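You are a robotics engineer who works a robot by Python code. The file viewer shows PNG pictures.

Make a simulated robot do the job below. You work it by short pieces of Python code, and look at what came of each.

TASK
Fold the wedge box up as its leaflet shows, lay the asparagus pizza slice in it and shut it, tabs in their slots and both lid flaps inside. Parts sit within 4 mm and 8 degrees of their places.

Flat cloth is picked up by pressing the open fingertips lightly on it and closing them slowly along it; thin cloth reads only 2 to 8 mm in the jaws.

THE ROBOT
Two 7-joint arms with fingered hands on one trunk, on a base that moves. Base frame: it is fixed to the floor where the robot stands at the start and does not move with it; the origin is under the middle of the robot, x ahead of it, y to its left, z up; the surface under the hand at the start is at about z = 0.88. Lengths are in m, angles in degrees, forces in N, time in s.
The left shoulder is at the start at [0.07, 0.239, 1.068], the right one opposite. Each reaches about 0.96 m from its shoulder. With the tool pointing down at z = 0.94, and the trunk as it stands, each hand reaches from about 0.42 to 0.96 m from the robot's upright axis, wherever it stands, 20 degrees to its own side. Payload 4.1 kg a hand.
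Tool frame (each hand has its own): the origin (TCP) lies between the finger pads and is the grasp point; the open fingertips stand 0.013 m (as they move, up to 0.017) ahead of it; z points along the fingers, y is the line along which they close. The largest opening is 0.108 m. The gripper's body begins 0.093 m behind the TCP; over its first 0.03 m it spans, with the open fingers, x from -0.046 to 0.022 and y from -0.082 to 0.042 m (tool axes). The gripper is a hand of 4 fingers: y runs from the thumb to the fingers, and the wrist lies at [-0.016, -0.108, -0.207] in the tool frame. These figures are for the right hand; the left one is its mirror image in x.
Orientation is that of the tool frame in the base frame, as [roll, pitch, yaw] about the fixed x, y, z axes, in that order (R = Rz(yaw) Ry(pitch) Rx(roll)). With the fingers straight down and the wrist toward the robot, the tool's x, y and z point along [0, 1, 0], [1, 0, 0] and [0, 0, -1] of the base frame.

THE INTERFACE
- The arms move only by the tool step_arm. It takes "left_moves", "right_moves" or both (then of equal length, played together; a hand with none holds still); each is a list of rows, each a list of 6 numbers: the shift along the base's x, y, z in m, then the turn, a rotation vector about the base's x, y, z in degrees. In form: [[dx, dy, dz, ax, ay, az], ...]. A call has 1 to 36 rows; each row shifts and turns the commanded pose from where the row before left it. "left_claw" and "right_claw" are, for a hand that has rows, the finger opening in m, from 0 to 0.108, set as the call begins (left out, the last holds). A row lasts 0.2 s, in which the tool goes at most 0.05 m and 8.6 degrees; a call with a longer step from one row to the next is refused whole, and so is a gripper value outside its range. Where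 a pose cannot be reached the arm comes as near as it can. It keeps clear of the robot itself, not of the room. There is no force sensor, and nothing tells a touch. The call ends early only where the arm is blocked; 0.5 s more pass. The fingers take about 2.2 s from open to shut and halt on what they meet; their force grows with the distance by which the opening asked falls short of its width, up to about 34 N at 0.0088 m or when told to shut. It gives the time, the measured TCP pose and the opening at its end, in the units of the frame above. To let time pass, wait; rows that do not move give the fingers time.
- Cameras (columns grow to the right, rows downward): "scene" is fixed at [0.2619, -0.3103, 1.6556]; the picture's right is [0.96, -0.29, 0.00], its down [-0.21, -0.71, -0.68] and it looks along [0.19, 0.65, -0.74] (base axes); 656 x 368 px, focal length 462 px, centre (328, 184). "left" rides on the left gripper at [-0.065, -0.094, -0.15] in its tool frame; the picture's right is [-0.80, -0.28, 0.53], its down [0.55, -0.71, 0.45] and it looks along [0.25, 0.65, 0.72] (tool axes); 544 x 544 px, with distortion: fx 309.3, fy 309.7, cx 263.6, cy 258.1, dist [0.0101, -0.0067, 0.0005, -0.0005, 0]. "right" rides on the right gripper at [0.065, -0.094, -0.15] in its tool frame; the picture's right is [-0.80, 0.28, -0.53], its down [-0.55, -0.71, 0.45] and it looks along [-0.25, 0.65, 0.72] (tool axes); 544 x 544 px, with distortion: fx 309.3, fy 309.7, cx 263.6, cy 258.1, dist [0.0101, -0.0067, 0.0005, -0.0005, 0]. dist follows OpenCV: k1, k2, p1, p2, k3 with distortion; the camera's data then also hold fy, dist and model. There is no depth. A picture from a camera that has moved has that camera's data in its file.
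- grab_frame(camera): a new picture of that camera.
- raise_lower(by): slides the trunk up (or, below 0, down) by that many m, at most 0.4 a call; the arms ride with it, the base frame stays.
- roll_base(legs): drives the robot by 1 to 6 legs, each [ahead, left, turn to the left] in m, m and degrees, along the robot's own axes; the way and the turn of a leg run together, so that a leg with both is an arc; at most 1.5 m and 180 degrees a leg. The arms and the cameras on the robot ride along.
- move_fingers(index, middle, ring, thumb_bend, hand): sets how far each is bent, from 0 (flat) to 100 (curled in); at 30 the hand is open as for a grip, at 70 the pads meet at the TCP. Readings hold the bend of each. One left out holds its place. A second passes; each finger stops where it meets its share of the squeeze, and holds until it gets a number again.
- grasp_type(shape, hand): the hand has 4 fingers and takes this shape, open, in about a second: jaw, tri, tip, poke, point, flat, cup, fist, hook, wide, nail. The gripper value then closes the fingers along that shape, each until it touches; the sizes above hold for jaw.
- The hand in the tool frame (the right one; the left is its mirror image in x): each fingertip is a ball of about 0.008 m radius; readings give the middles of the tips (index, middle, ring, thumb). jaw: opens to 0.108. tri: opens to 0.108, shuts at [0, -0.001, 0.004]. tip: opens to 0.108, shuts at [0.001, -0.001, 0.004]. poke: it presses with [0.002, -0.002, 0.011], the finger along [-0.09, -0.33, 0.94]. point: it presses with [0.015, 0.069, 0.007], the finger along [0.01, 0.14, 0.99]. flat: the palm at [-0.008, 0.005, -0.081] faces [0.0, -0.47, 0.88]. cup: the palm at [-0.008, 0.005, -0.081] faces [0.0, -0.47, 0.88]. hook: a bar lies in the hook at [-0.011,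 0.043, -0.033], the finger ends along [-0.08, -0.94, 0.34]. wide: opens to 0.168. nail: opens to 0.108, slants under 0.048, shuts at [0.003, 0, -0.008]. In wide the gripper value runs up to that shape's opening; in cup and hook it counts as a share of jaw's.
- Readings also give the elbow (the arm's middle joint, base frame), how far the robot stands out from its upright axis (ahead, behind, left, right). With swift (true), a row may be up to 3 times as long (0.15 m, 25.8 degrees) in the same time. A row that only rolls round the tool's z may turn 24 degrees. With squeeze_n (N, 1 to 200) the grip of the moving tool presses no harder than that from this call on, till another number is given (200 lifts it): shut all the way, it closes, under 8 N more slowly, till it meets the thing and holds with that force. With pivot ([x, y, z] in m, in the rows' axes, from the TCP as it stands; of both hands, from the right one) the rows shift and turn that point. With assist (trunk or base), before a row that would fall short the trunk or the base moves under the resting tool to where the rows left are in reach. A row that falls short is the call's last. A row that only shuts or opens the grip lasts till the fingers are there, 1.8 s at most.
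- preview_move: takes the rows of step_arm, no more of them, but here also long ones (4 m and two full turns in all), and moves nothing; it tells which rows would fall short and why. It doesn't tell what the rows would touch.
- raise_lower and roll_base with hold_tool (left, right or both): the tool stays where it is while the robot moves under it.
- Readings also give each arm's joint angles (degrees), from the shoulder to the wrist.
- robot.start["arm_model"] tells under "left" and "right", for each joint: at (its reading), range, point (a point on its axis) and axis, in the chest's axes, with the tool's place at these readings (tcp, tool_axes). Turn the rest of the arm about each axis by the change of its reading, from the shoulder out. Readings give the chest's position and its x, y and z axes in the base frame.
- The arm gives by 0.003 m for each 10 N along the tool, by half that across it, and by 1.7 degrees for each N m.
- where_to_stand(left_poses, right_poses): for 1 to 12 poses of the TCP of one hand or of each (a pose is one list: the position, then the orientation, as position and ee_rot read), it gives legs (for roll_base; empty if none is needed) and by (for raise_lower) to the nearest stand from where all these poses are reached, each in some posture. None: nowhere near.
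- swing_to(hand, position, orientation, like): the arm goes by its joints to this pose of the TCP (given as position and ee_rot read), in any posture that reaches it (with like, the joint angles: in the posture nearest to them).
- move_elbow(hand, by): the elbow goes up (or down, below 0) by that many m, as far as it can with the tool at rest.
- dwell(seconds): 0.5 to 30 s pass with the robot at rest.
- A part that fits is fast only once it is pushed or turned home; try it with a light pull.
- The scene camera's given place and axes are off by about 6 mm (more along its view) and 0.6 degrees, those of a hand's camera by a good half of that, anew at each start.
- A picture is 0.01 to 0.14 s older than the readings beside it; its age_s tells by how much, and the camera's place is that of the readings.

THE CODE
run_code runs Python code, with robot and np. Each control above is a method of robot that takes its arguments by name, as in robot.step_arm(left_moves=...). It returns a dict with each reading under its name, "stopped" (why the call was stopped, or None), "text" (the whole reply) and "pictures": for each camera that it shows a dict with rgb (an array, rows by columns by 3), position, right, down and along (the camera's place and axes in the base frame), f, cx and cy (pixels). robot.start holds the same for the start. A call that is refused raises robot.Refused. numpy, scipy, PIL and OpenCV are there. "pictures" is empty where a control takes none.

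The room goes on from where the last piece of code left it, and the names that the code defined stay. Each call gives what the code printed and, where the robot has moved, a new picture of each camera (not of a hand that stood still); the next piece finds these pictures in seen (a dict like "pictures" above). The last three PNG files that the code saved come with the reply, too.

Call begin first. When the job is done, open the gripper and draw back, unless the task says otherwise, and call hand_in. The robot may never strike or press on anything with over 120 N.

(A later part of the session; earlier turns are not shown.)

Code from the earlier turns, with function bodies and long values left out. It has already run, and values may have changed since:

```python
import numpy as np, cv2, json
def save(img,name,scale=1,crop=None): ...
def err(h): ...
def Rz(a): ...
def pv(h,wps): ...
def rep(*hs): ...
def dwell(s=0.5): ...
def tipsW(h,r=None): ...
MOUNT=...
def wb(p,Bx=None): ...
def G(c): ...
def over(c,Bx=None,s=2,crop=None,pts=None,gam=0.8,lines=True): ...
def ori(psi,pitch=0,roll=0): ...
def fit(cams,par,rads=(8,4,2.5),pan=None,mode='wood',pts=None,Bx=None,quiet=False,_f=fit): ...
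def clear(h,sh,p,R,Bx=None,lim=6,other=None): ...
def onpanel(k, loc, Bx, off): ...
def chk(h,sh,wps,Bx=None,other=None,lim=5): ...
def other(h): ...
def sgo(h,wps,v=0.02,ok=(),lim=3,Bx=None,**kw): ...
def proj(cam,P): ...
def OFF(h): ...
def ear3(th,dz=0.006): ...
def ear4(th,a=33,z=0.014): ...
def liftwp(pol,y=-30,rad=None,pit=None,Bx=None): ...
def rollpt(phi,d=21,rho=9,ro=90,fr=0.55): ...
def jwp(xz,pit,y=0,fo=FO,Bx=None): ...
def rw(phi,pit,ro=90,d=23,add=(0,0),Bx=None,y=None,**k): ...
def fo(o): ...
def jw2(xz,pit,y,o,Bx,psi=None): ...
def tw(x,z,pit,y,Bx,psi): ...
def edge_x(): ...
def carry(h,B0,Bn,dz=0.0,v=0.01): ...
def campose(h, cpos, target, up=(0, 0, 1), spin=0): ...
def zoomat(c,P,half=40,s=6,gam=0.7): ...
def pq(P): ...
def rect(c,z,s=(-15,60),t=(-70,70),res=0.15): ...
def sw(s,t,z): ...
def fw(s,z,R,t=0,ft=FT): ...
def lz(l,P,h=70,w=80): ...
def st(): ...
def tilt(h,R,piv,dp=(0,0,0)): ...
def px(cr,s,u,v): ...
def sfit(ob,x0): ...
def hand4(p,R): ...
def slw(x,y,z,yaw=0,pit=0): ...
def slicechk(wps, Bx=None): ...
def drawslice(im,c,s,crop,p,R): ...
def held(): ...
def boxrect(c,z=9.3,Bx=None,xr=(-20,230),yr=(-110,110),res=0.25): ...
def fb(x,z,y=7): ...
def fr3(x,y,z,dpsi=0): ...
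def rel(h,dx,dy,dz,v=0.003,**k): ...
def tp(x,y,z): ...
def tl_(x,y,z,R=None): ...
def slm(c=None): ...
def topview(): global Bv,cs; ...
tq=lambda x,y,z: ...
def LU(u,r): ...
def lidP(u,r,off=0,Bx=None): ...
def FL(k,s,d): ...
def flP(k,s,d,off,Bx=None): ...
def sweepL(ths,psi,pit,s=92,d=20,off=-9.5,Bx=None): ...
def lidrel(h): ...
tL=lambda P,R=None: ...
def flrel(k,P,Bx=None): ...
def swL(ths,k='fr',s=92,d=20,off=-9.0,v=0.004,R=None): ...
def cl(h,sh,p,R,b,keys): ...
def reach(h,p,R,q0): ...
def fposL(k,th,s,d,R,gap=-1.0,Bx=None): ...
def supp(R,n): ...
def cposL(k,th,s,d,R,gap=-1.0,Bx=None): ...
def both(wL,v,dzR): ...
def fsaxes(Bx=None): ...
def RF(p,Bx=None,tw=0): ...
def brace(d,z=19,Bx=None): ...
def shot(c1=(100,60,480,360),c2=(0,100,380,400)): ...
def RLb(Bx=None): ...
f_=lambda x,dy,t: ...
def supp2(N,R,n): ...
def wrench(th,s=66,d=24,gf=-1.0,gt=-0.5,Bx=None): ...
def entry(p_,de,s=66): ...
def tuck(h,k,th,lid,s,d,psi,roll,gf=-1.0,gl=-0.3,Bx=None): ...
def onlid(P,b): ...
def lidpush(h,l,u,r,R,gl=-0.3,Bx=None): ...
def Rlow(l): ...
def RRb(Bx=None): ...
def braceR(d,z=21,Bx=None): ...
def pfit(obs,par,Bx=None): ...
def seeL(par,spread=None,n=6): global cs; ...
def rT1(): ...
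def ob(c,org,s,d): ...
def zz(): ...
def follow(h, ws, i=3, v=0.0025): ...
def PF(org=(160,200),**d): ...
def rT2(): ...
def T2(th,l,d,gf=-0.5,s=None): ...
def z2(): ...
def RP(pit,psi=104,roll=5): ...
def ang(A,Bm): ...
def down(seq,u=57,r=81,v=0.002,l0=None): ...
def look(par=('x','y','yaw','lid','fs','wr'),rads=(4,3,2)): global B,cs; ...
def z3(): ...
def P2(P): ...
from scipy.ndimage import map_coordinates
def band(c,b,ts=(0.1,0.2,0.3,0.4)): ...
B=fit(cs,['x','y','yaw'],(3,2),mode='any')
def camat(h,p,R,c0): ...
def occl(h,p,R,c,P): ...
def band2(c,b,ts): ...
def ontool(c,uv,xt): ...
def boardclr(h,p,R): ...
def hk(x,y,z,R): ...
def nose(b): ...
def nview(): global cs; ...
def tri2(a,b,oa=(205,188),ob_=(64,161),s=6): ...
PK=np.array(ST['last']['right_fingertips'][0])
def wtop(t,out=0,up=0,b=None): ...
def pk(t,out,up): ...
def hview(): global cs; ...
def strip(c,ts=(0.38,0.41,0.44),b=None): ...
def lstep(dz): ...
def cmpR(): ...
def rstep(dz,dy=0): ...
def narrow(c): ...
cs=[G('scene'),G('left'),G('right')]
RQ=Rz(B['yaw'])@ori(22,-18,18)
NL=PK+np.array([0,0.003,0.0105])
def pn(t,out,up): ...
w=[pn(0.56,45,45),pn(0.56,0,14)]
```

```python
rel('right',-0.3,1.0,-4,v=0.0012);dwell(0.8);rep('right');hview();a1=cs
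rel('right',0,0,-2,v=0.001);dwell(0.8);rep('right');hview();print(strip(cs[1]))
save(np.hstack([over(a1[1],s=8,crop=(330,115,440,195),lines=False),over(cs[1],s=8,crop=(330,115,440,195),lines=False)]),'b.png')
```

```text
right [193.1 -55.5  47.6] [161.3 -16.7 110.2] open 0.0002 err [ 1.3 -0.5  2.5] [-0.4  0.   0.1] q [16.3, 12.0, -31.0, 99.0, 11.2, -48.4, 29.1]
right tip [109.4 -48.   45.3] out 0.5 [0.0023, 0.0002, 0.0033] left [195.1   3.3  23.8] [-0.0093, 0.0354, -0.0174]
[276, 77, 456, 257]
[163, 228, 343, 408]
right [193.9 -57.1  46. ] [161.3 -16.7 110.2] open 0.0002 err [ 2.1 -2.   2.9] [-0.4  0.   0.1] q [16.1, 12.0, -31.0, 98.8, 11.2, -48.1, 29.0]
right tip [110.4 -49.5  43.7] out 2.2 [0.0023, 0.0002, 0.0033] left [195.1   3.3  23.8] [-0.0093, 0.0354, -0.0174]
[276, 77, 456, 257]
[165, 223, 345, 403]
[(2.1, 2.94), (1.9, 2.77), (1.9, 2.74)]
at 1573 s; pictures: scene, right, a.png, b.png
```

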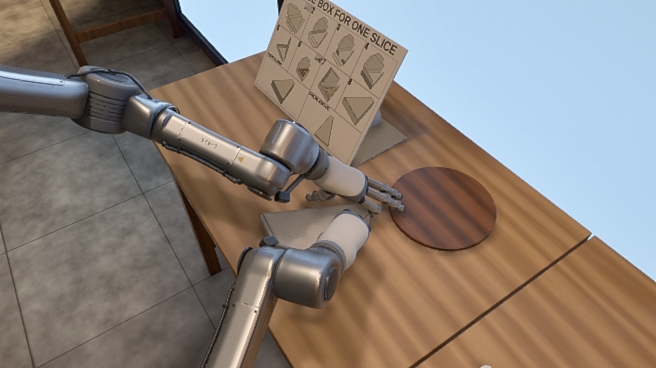

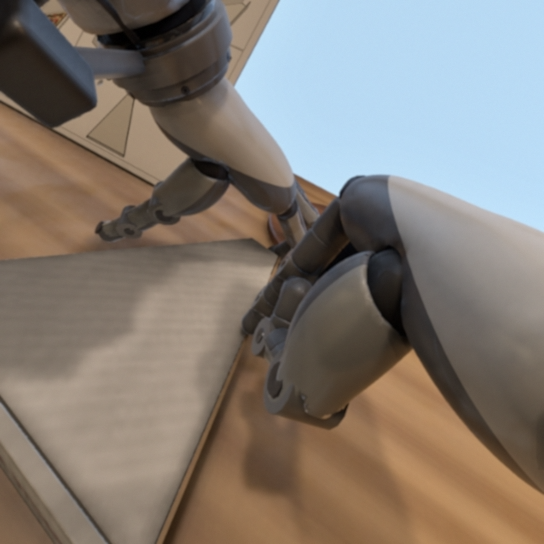

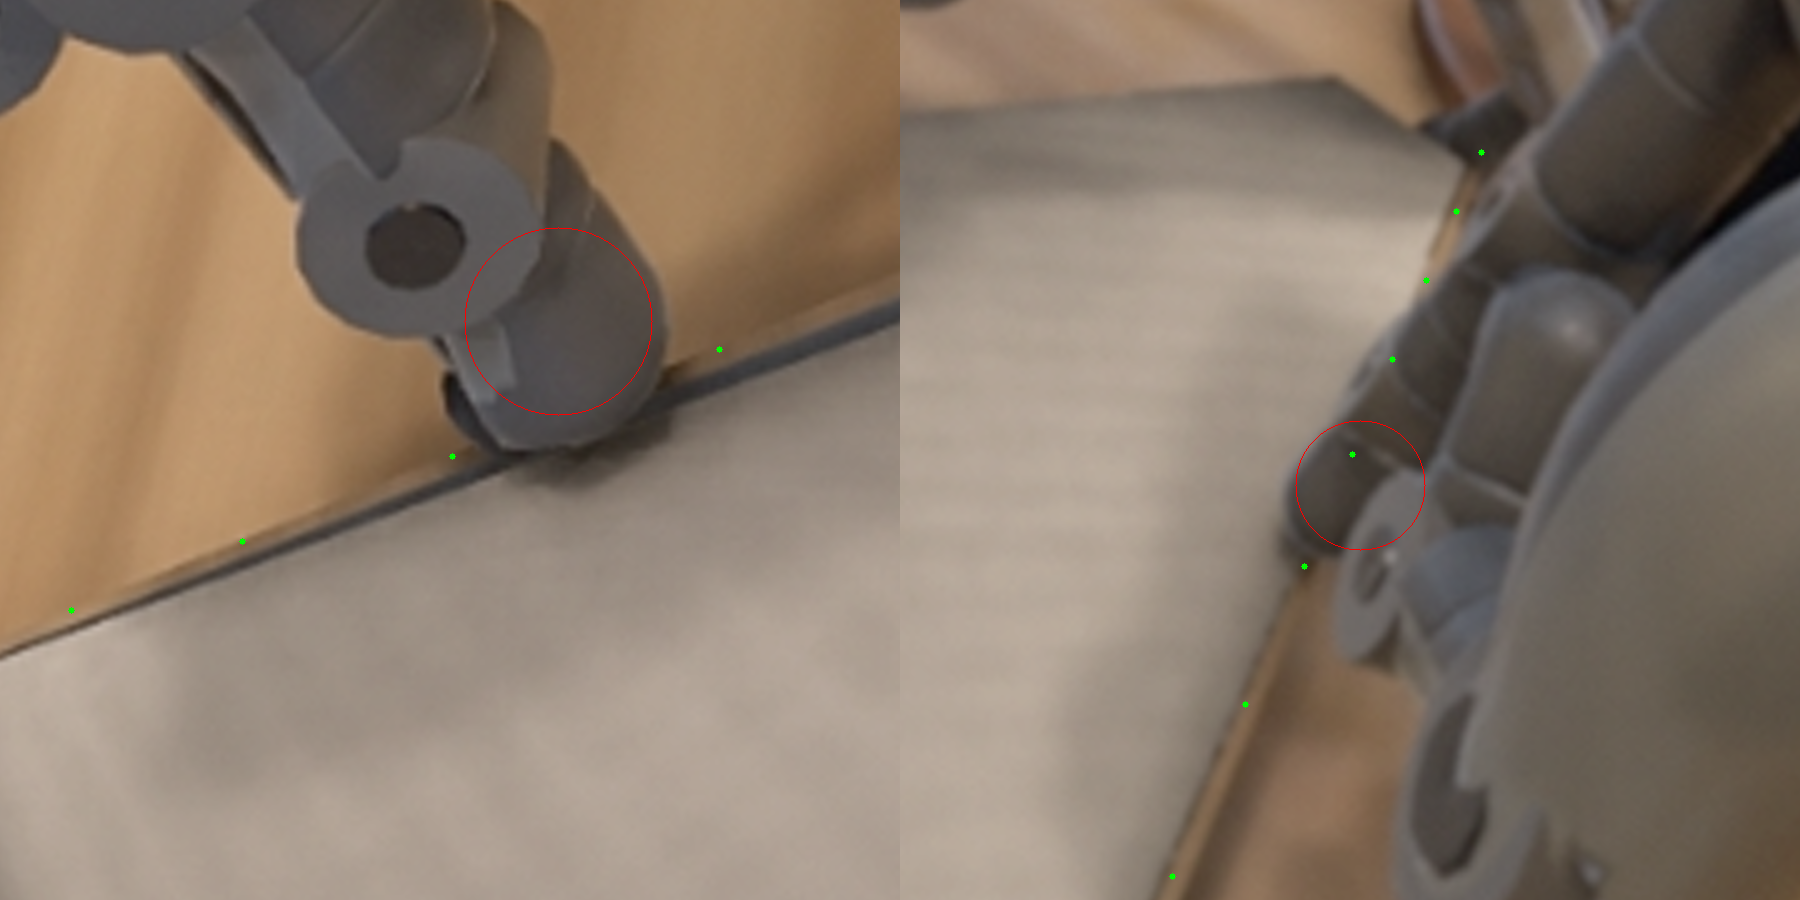

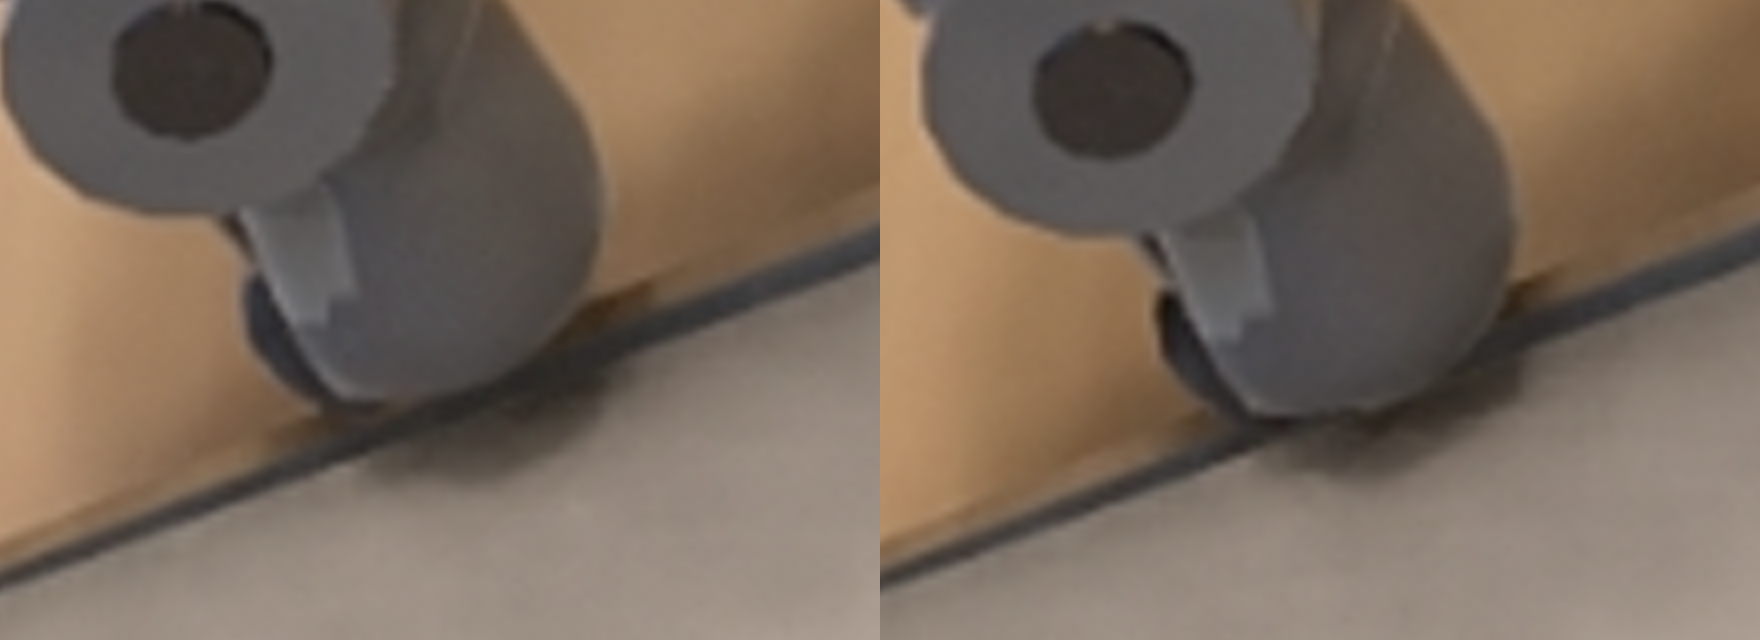

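```python
TS=(0.36,0.39,0.42)
def strip(c,ts=TS,b=None):
    b=b or B;g=c['rgb'].astype(float);out=[]
    for t in ts:
        A=onpanel('wr',(13.5+t*199.8,-118.5+t*68.7),b,0.85);A2=onpanel('wr',(13.5+(t+.02)*199.8,-118.5+(t+.02)*68.7),b,0.85)
        a=proj(c,A[None])[0];e=proj(c,A2[None])[0]-a;e/=np.linalg.norm(e);n=np.array([-e[1],e[0]])
        if n@(proj(c,A[None]-[0,0,0.002])[0]-a)<0:n=-n
        sz=(proj(c,A[None]-[0,0,0.001])[0]-a)@n
        ss=np.arange(-16,26,0.1)
        prof=np.mean([map_coordinates(g[...,0],[(a[1]+ss*n[1]+o*e[1]),(a[0]+ss*n[0]+o*e[0])],order=3,mode='nearest') for o in np.arange(-3,3.1)],0)
        i=np.argmin(prof);d=np.gradient(prof);j=max(i-90,0);i0=j+np.argmin(d[j:max(i,1)]);i1=i+np.argmax(d[i:i+90])
        out.append((round(float(ss[i0]),1),round(float((ss[i1]-ss[i0])/sz),2)))
    return out
def narrow(c,lim=2.45): return np.median([x[1] for x in strip(c)])<lim
ims=[]
for h,dz in(('r',-1),('r',-1),('l',1),('l',1),('l',1),('l',1)):
    c=(lstep if h=='l' else rstep)(dz);ims.append(over(c,s=4,crop=(350,125,425,200),lines=False))
    if h=='r': La=c;Ra=G('right')
    if narrow(c): break
print(err('left'),err('right'))
hview()
save(np.hstack(ims),'c.png');cmpR()
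```

```text
L z 23.8 [-0.0093, 0.0354, -0.0174] [ 3.   4.1 -1.9] R 42.3 [0.0023, 0.0002, 0.0033] [2.2 0.9 2.5] [(2.2, 2.9), (2.2, 2.79), (2.0, 2.76)]
L z 23.9 [-0.0093, 0.0354, -0.0174] [ 3.   4.2 -1.8] R 42.1 [0.0021, 0.001, 0.0035] [1.8 0.8 3.3] [(2.1, 2.95), (2.1, 2.74), (1.9, 2.76)]
cmd 26.5 z 23.5 [-0.0093, 0.0354, -0.0174] R 42.0 [0.0021, 0.001, 0.0035] [(2.9, 3.01), (2.9, 2.8), (2.8, 2.66)]
cmd 27.5 z 23.4 [-0.0093, 0.0354, -0.0174] R 42.4 [0.0038, -0.0005, 0.0032] [(-0.9, 2.91), (-0.9, 2.84), (-0.8, 2.58)]
cmd 28.5 z 24.5 [-0.0093, 0.0354, -0.0174] R 42.1 [0.0015, 0.0018, 0.0042] [(-0.8, 2.96), (-0.6, 2.79), (-0.5, 2.69)]
cmd 29.5 z 25.4 [-0.0093, 0.0354, -0.0174] R 41.1 [0.0026, -0.001, 0.0035] [(-1.5, 2.96), (-1.4, 2.72), (-1.6, 2.73)]
(array([ 1.7,  2.5, -3.8]), array([0.3, 0.1, 0.1])) (array([ 1.2, -1.7,  2.7]), array([-0.4,  0. ,  0.1]))
right tip [108.4 -49.3  41.1] out 1.4 [0.0026, -0.001, 0.0035] left [194.    1.4  25.8] [-0.0093, 0.0354, -0.0174]
[277, 88, 457, 268]
[163, 226, 343, 406]
at 1580 s; pictures: scene, left, a.png, c.png, b.png
```

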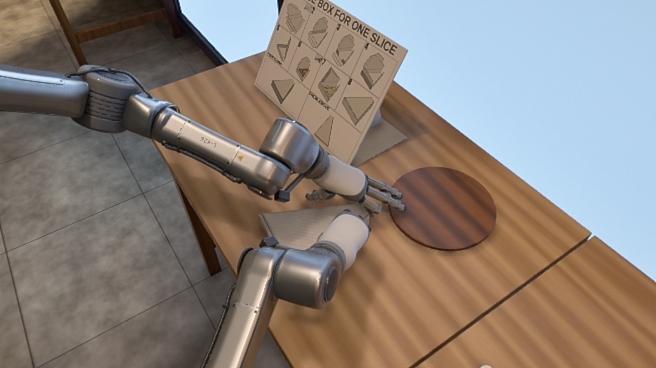

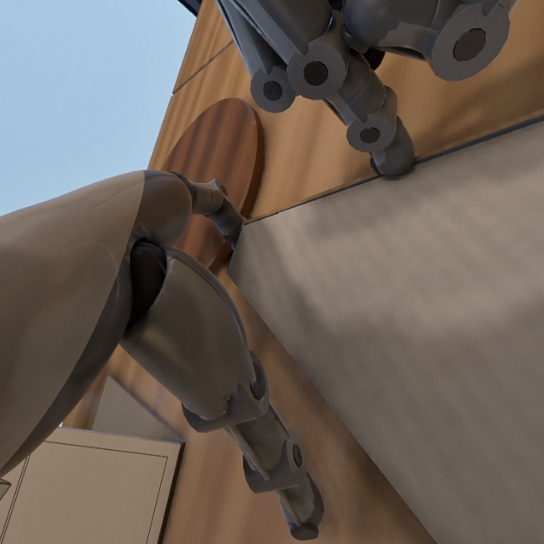

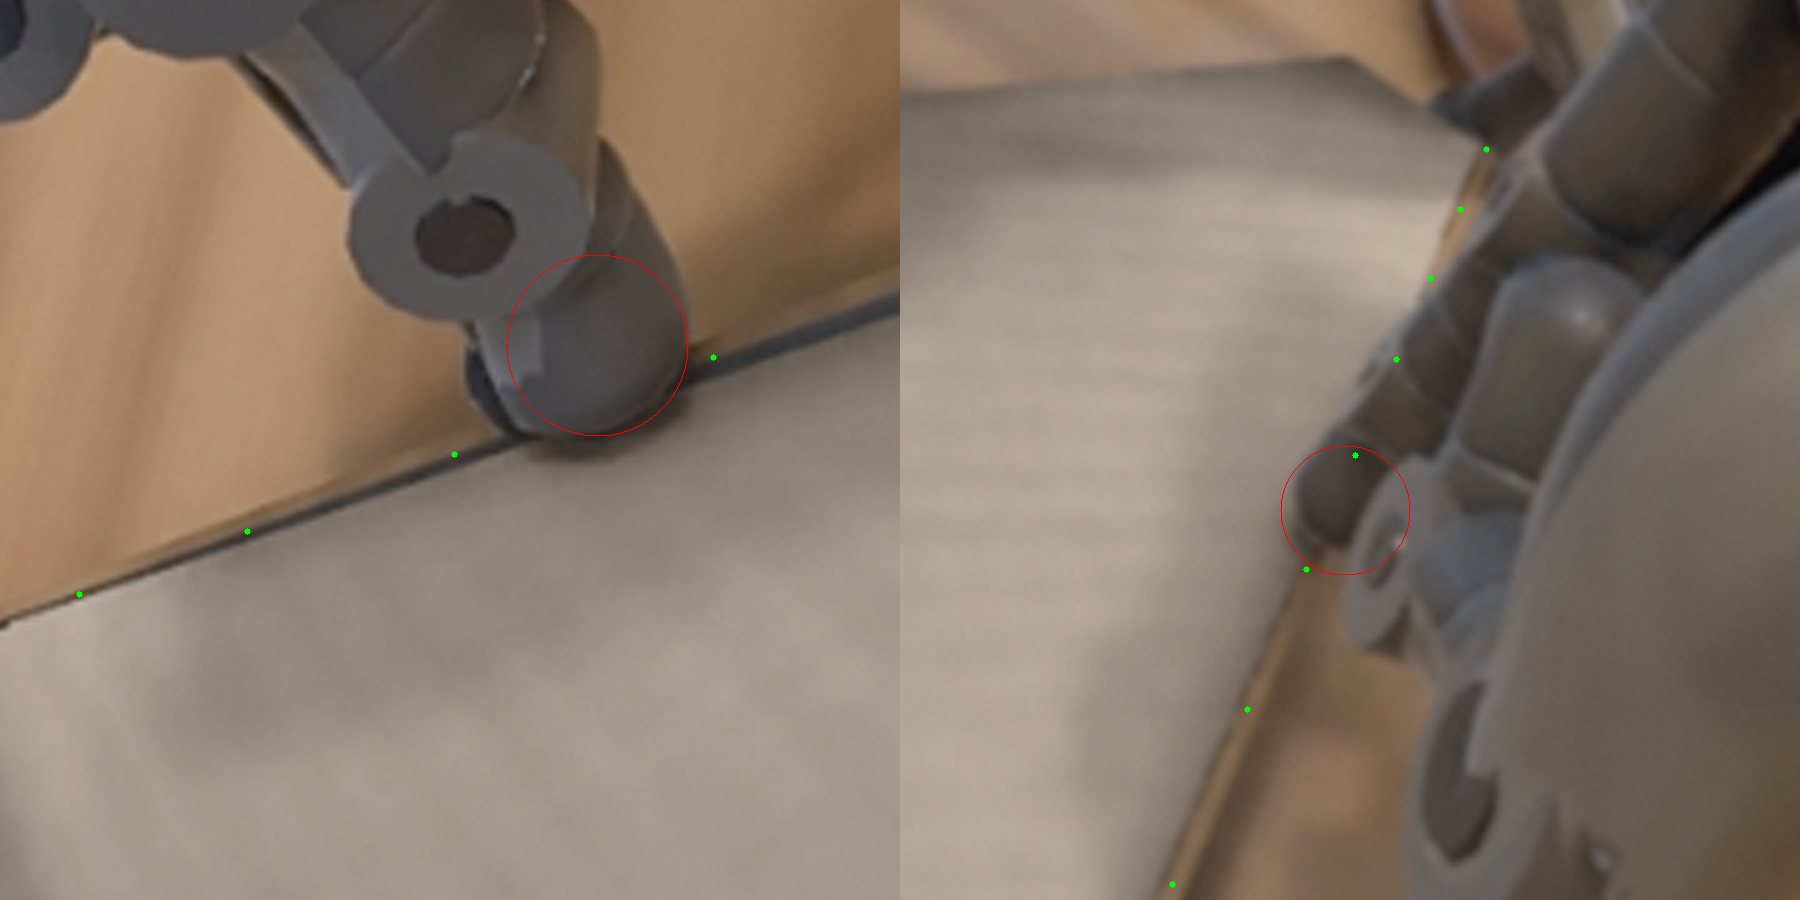

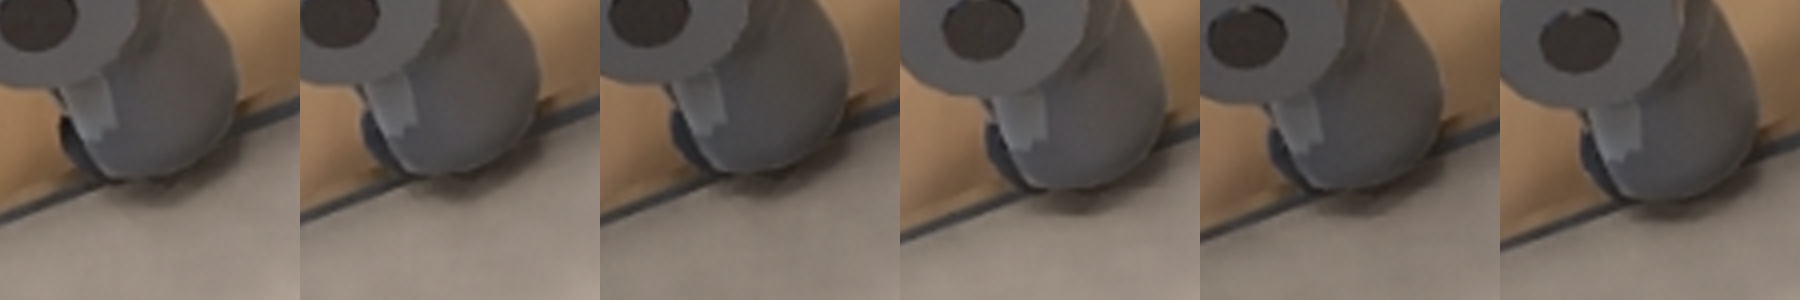

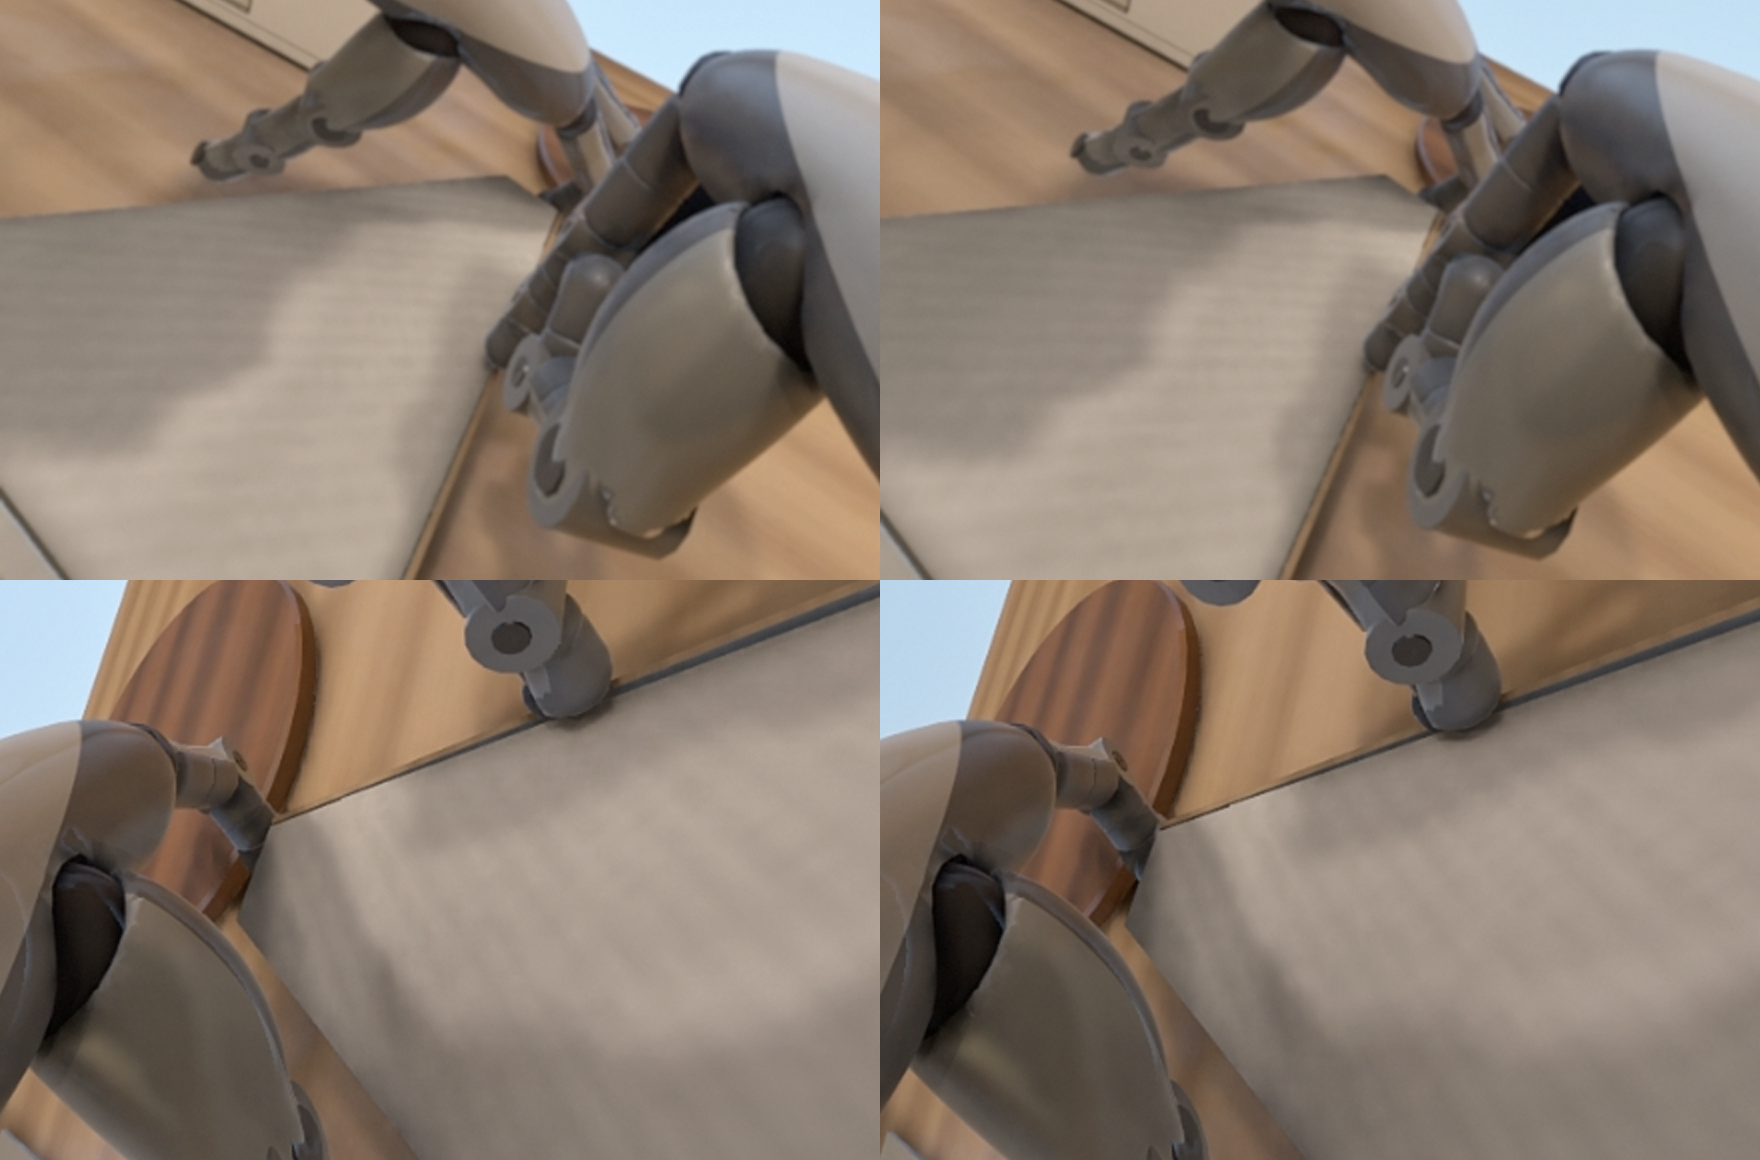

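```python
ims=[]
for h,dz in(('l',1),('l',1),('l',1),('l',1)):
    c=(lstep if h=='l' else rstep)(dz);ims.append(over(c,s=6,crop=(360,135,435,210),lines=False))
    if narrow(c): break
print(err('left'),err('right'))
hview()
save(np.hstack(ims),'c.png');cmpR()
```

```text
cmd 30.5 z 25.4 [-0.0093, 0.0354, -0.0174] R 41.7 [0.002, 0.0006, 0.004] [(-0.8, 2.91), (-0.8, 2.72), (-0.8, 2.67)]
cmd 31.5 z 28.1 [-0.0089, 0.0361, -0.0169] R 42.1 [0.002, 0.0006, 0.004] [(3.0, 2.75), (2.7, 2.66), (2.7, 2.38)]
cmd 32.5 z 26.3 [-0.0089, 0.0361, -0.0169] R 42.2 [0.002, 0.0006, 0.004] [(-2.3, 2.84), (-2.3, 2.64), (-2.3, 2.52)]
cmd 33.5 z 28.4 [-0.0089, 0.0361, -0.0169] R 42.5 [0.002, 0.0006, 0.004] [(2.5, 2.77), (2.3, 2.68), (1.9, 2.57)]
(array([ 2. ,  2.5, -4.8]), array([0.4, 0.1, 0.1])) (array([0.6, 0.2, 4.3]), array([-0.4, -0.1,  0. ]))
right tip [109.3 -47.3  42.5] out -0.2 [0.002, 0.0006, 0.004] left [195.2   1.4  28.3] [-0.0089, 0.0361, -0.0169]
[282, 87, 462, 267]
[163, 225, 343, 405]
at 1584 s; pictures: scene, a.png, c.png, b.png
```

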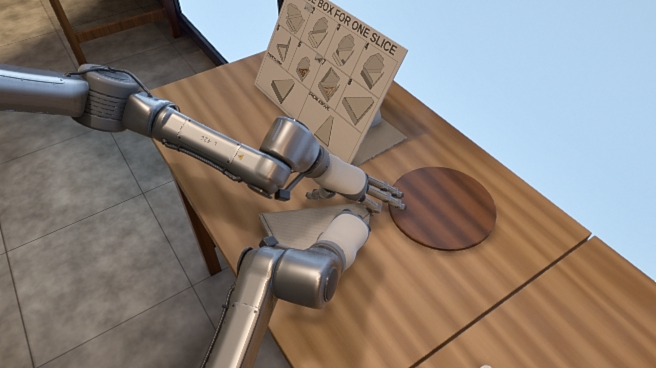

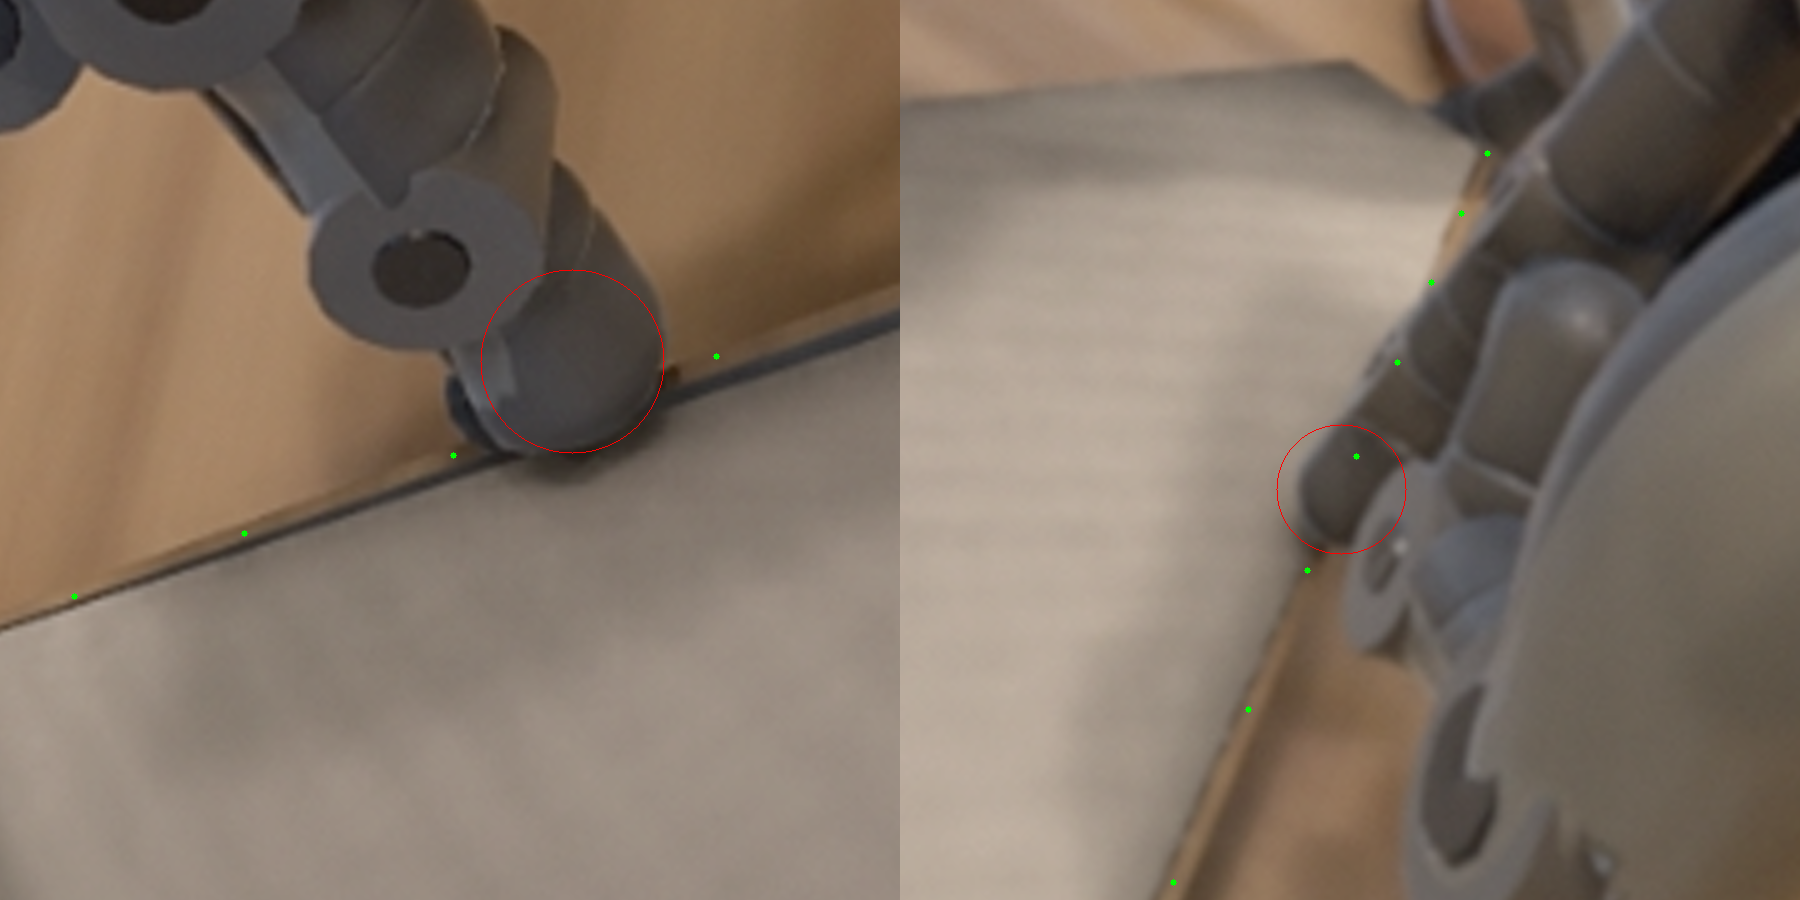

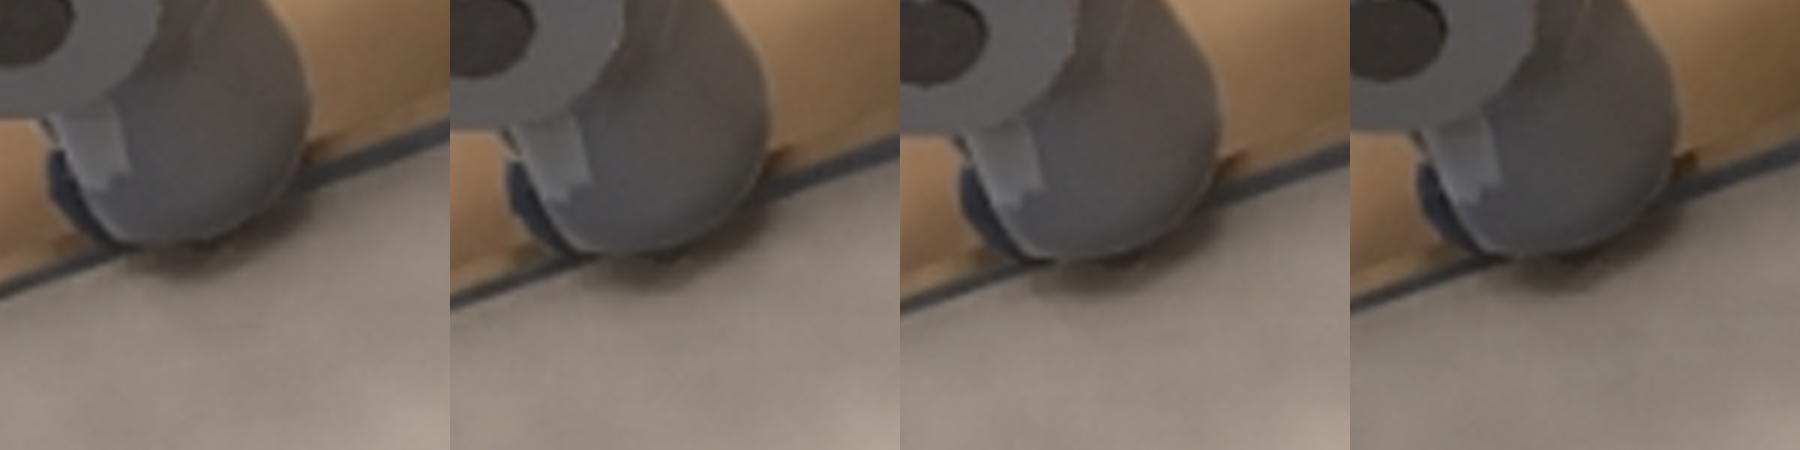

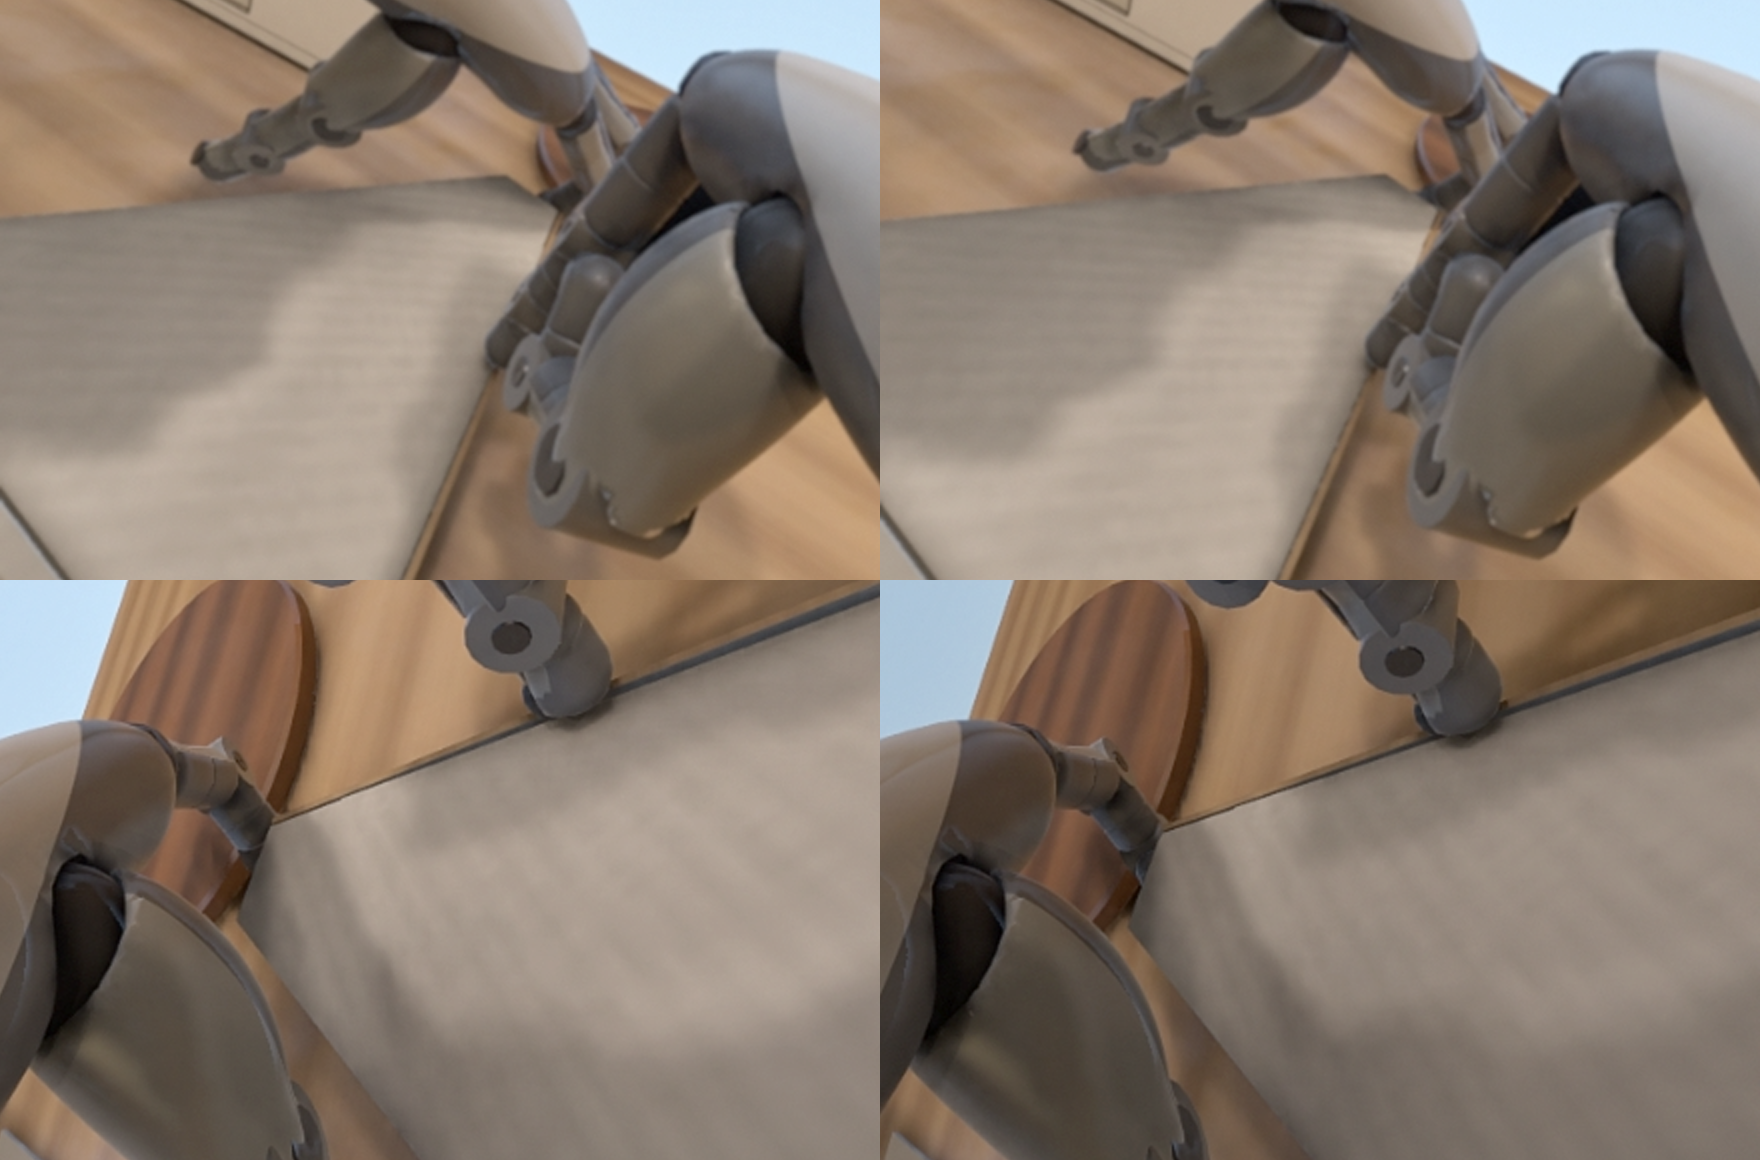

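```python
ims=[]
for h,dz in(('l',1),('l',1),('l',1)):
    c=(lstep if h=='l' else rstep)(dz);ims.append(over(c,s=6,crop=(360,135,435,210),lines=False));print('   ',err('left')[0],err('right')[0])
    if narrow(c,2.2): break
hview()
save(np.hstack(ims),'c.png');cmpR()
```

```text
cmd 34.5 z 29.6 [-0.0089, 0.0361, -0.0169] R 43.2 [0.002, 0.0006, 0.004] [(-0.5, 2.75), (-0.6, 2.48), (-0.8, 2.42)]
    [ 2.6  2.  -4.6] [ 1.2 -1.6  5. ]
cmd 35.5 z 31.6 [-0.0089, 0.0361, -0.0169] R 43.8 [0.002, 0.0006, 0.004] [(-0.7, 2.72), (-0.7, 2.56), (-0.8, 2.37)]
    [ 1.8  3.4 -3.6] [ 0.2 -0.5  5.6]
cmd 36.5 z 31.8 [-0.0089, 0.0361, -0.0169] R 44.1 [0.002, 0.0006, 0.004] [(-2.1, 2.77), (-2.0, 2.55), (-2.1, 2.42)]
    [ 2.4  1.7 -4.3] [ 0.3 -0.7  5.9]
right tip [109.  -48.2  44.1] out 0.5 [0.002, 0.0006, 0.004] left [195.7   0.7  31.8] [-0.0089, 0.0361, -0.0169]
[285, 91, 465, 271]
[163, 228, 343, 408]
at 1588 s; pictures: scene, left, a.png, c.png, b.png
```

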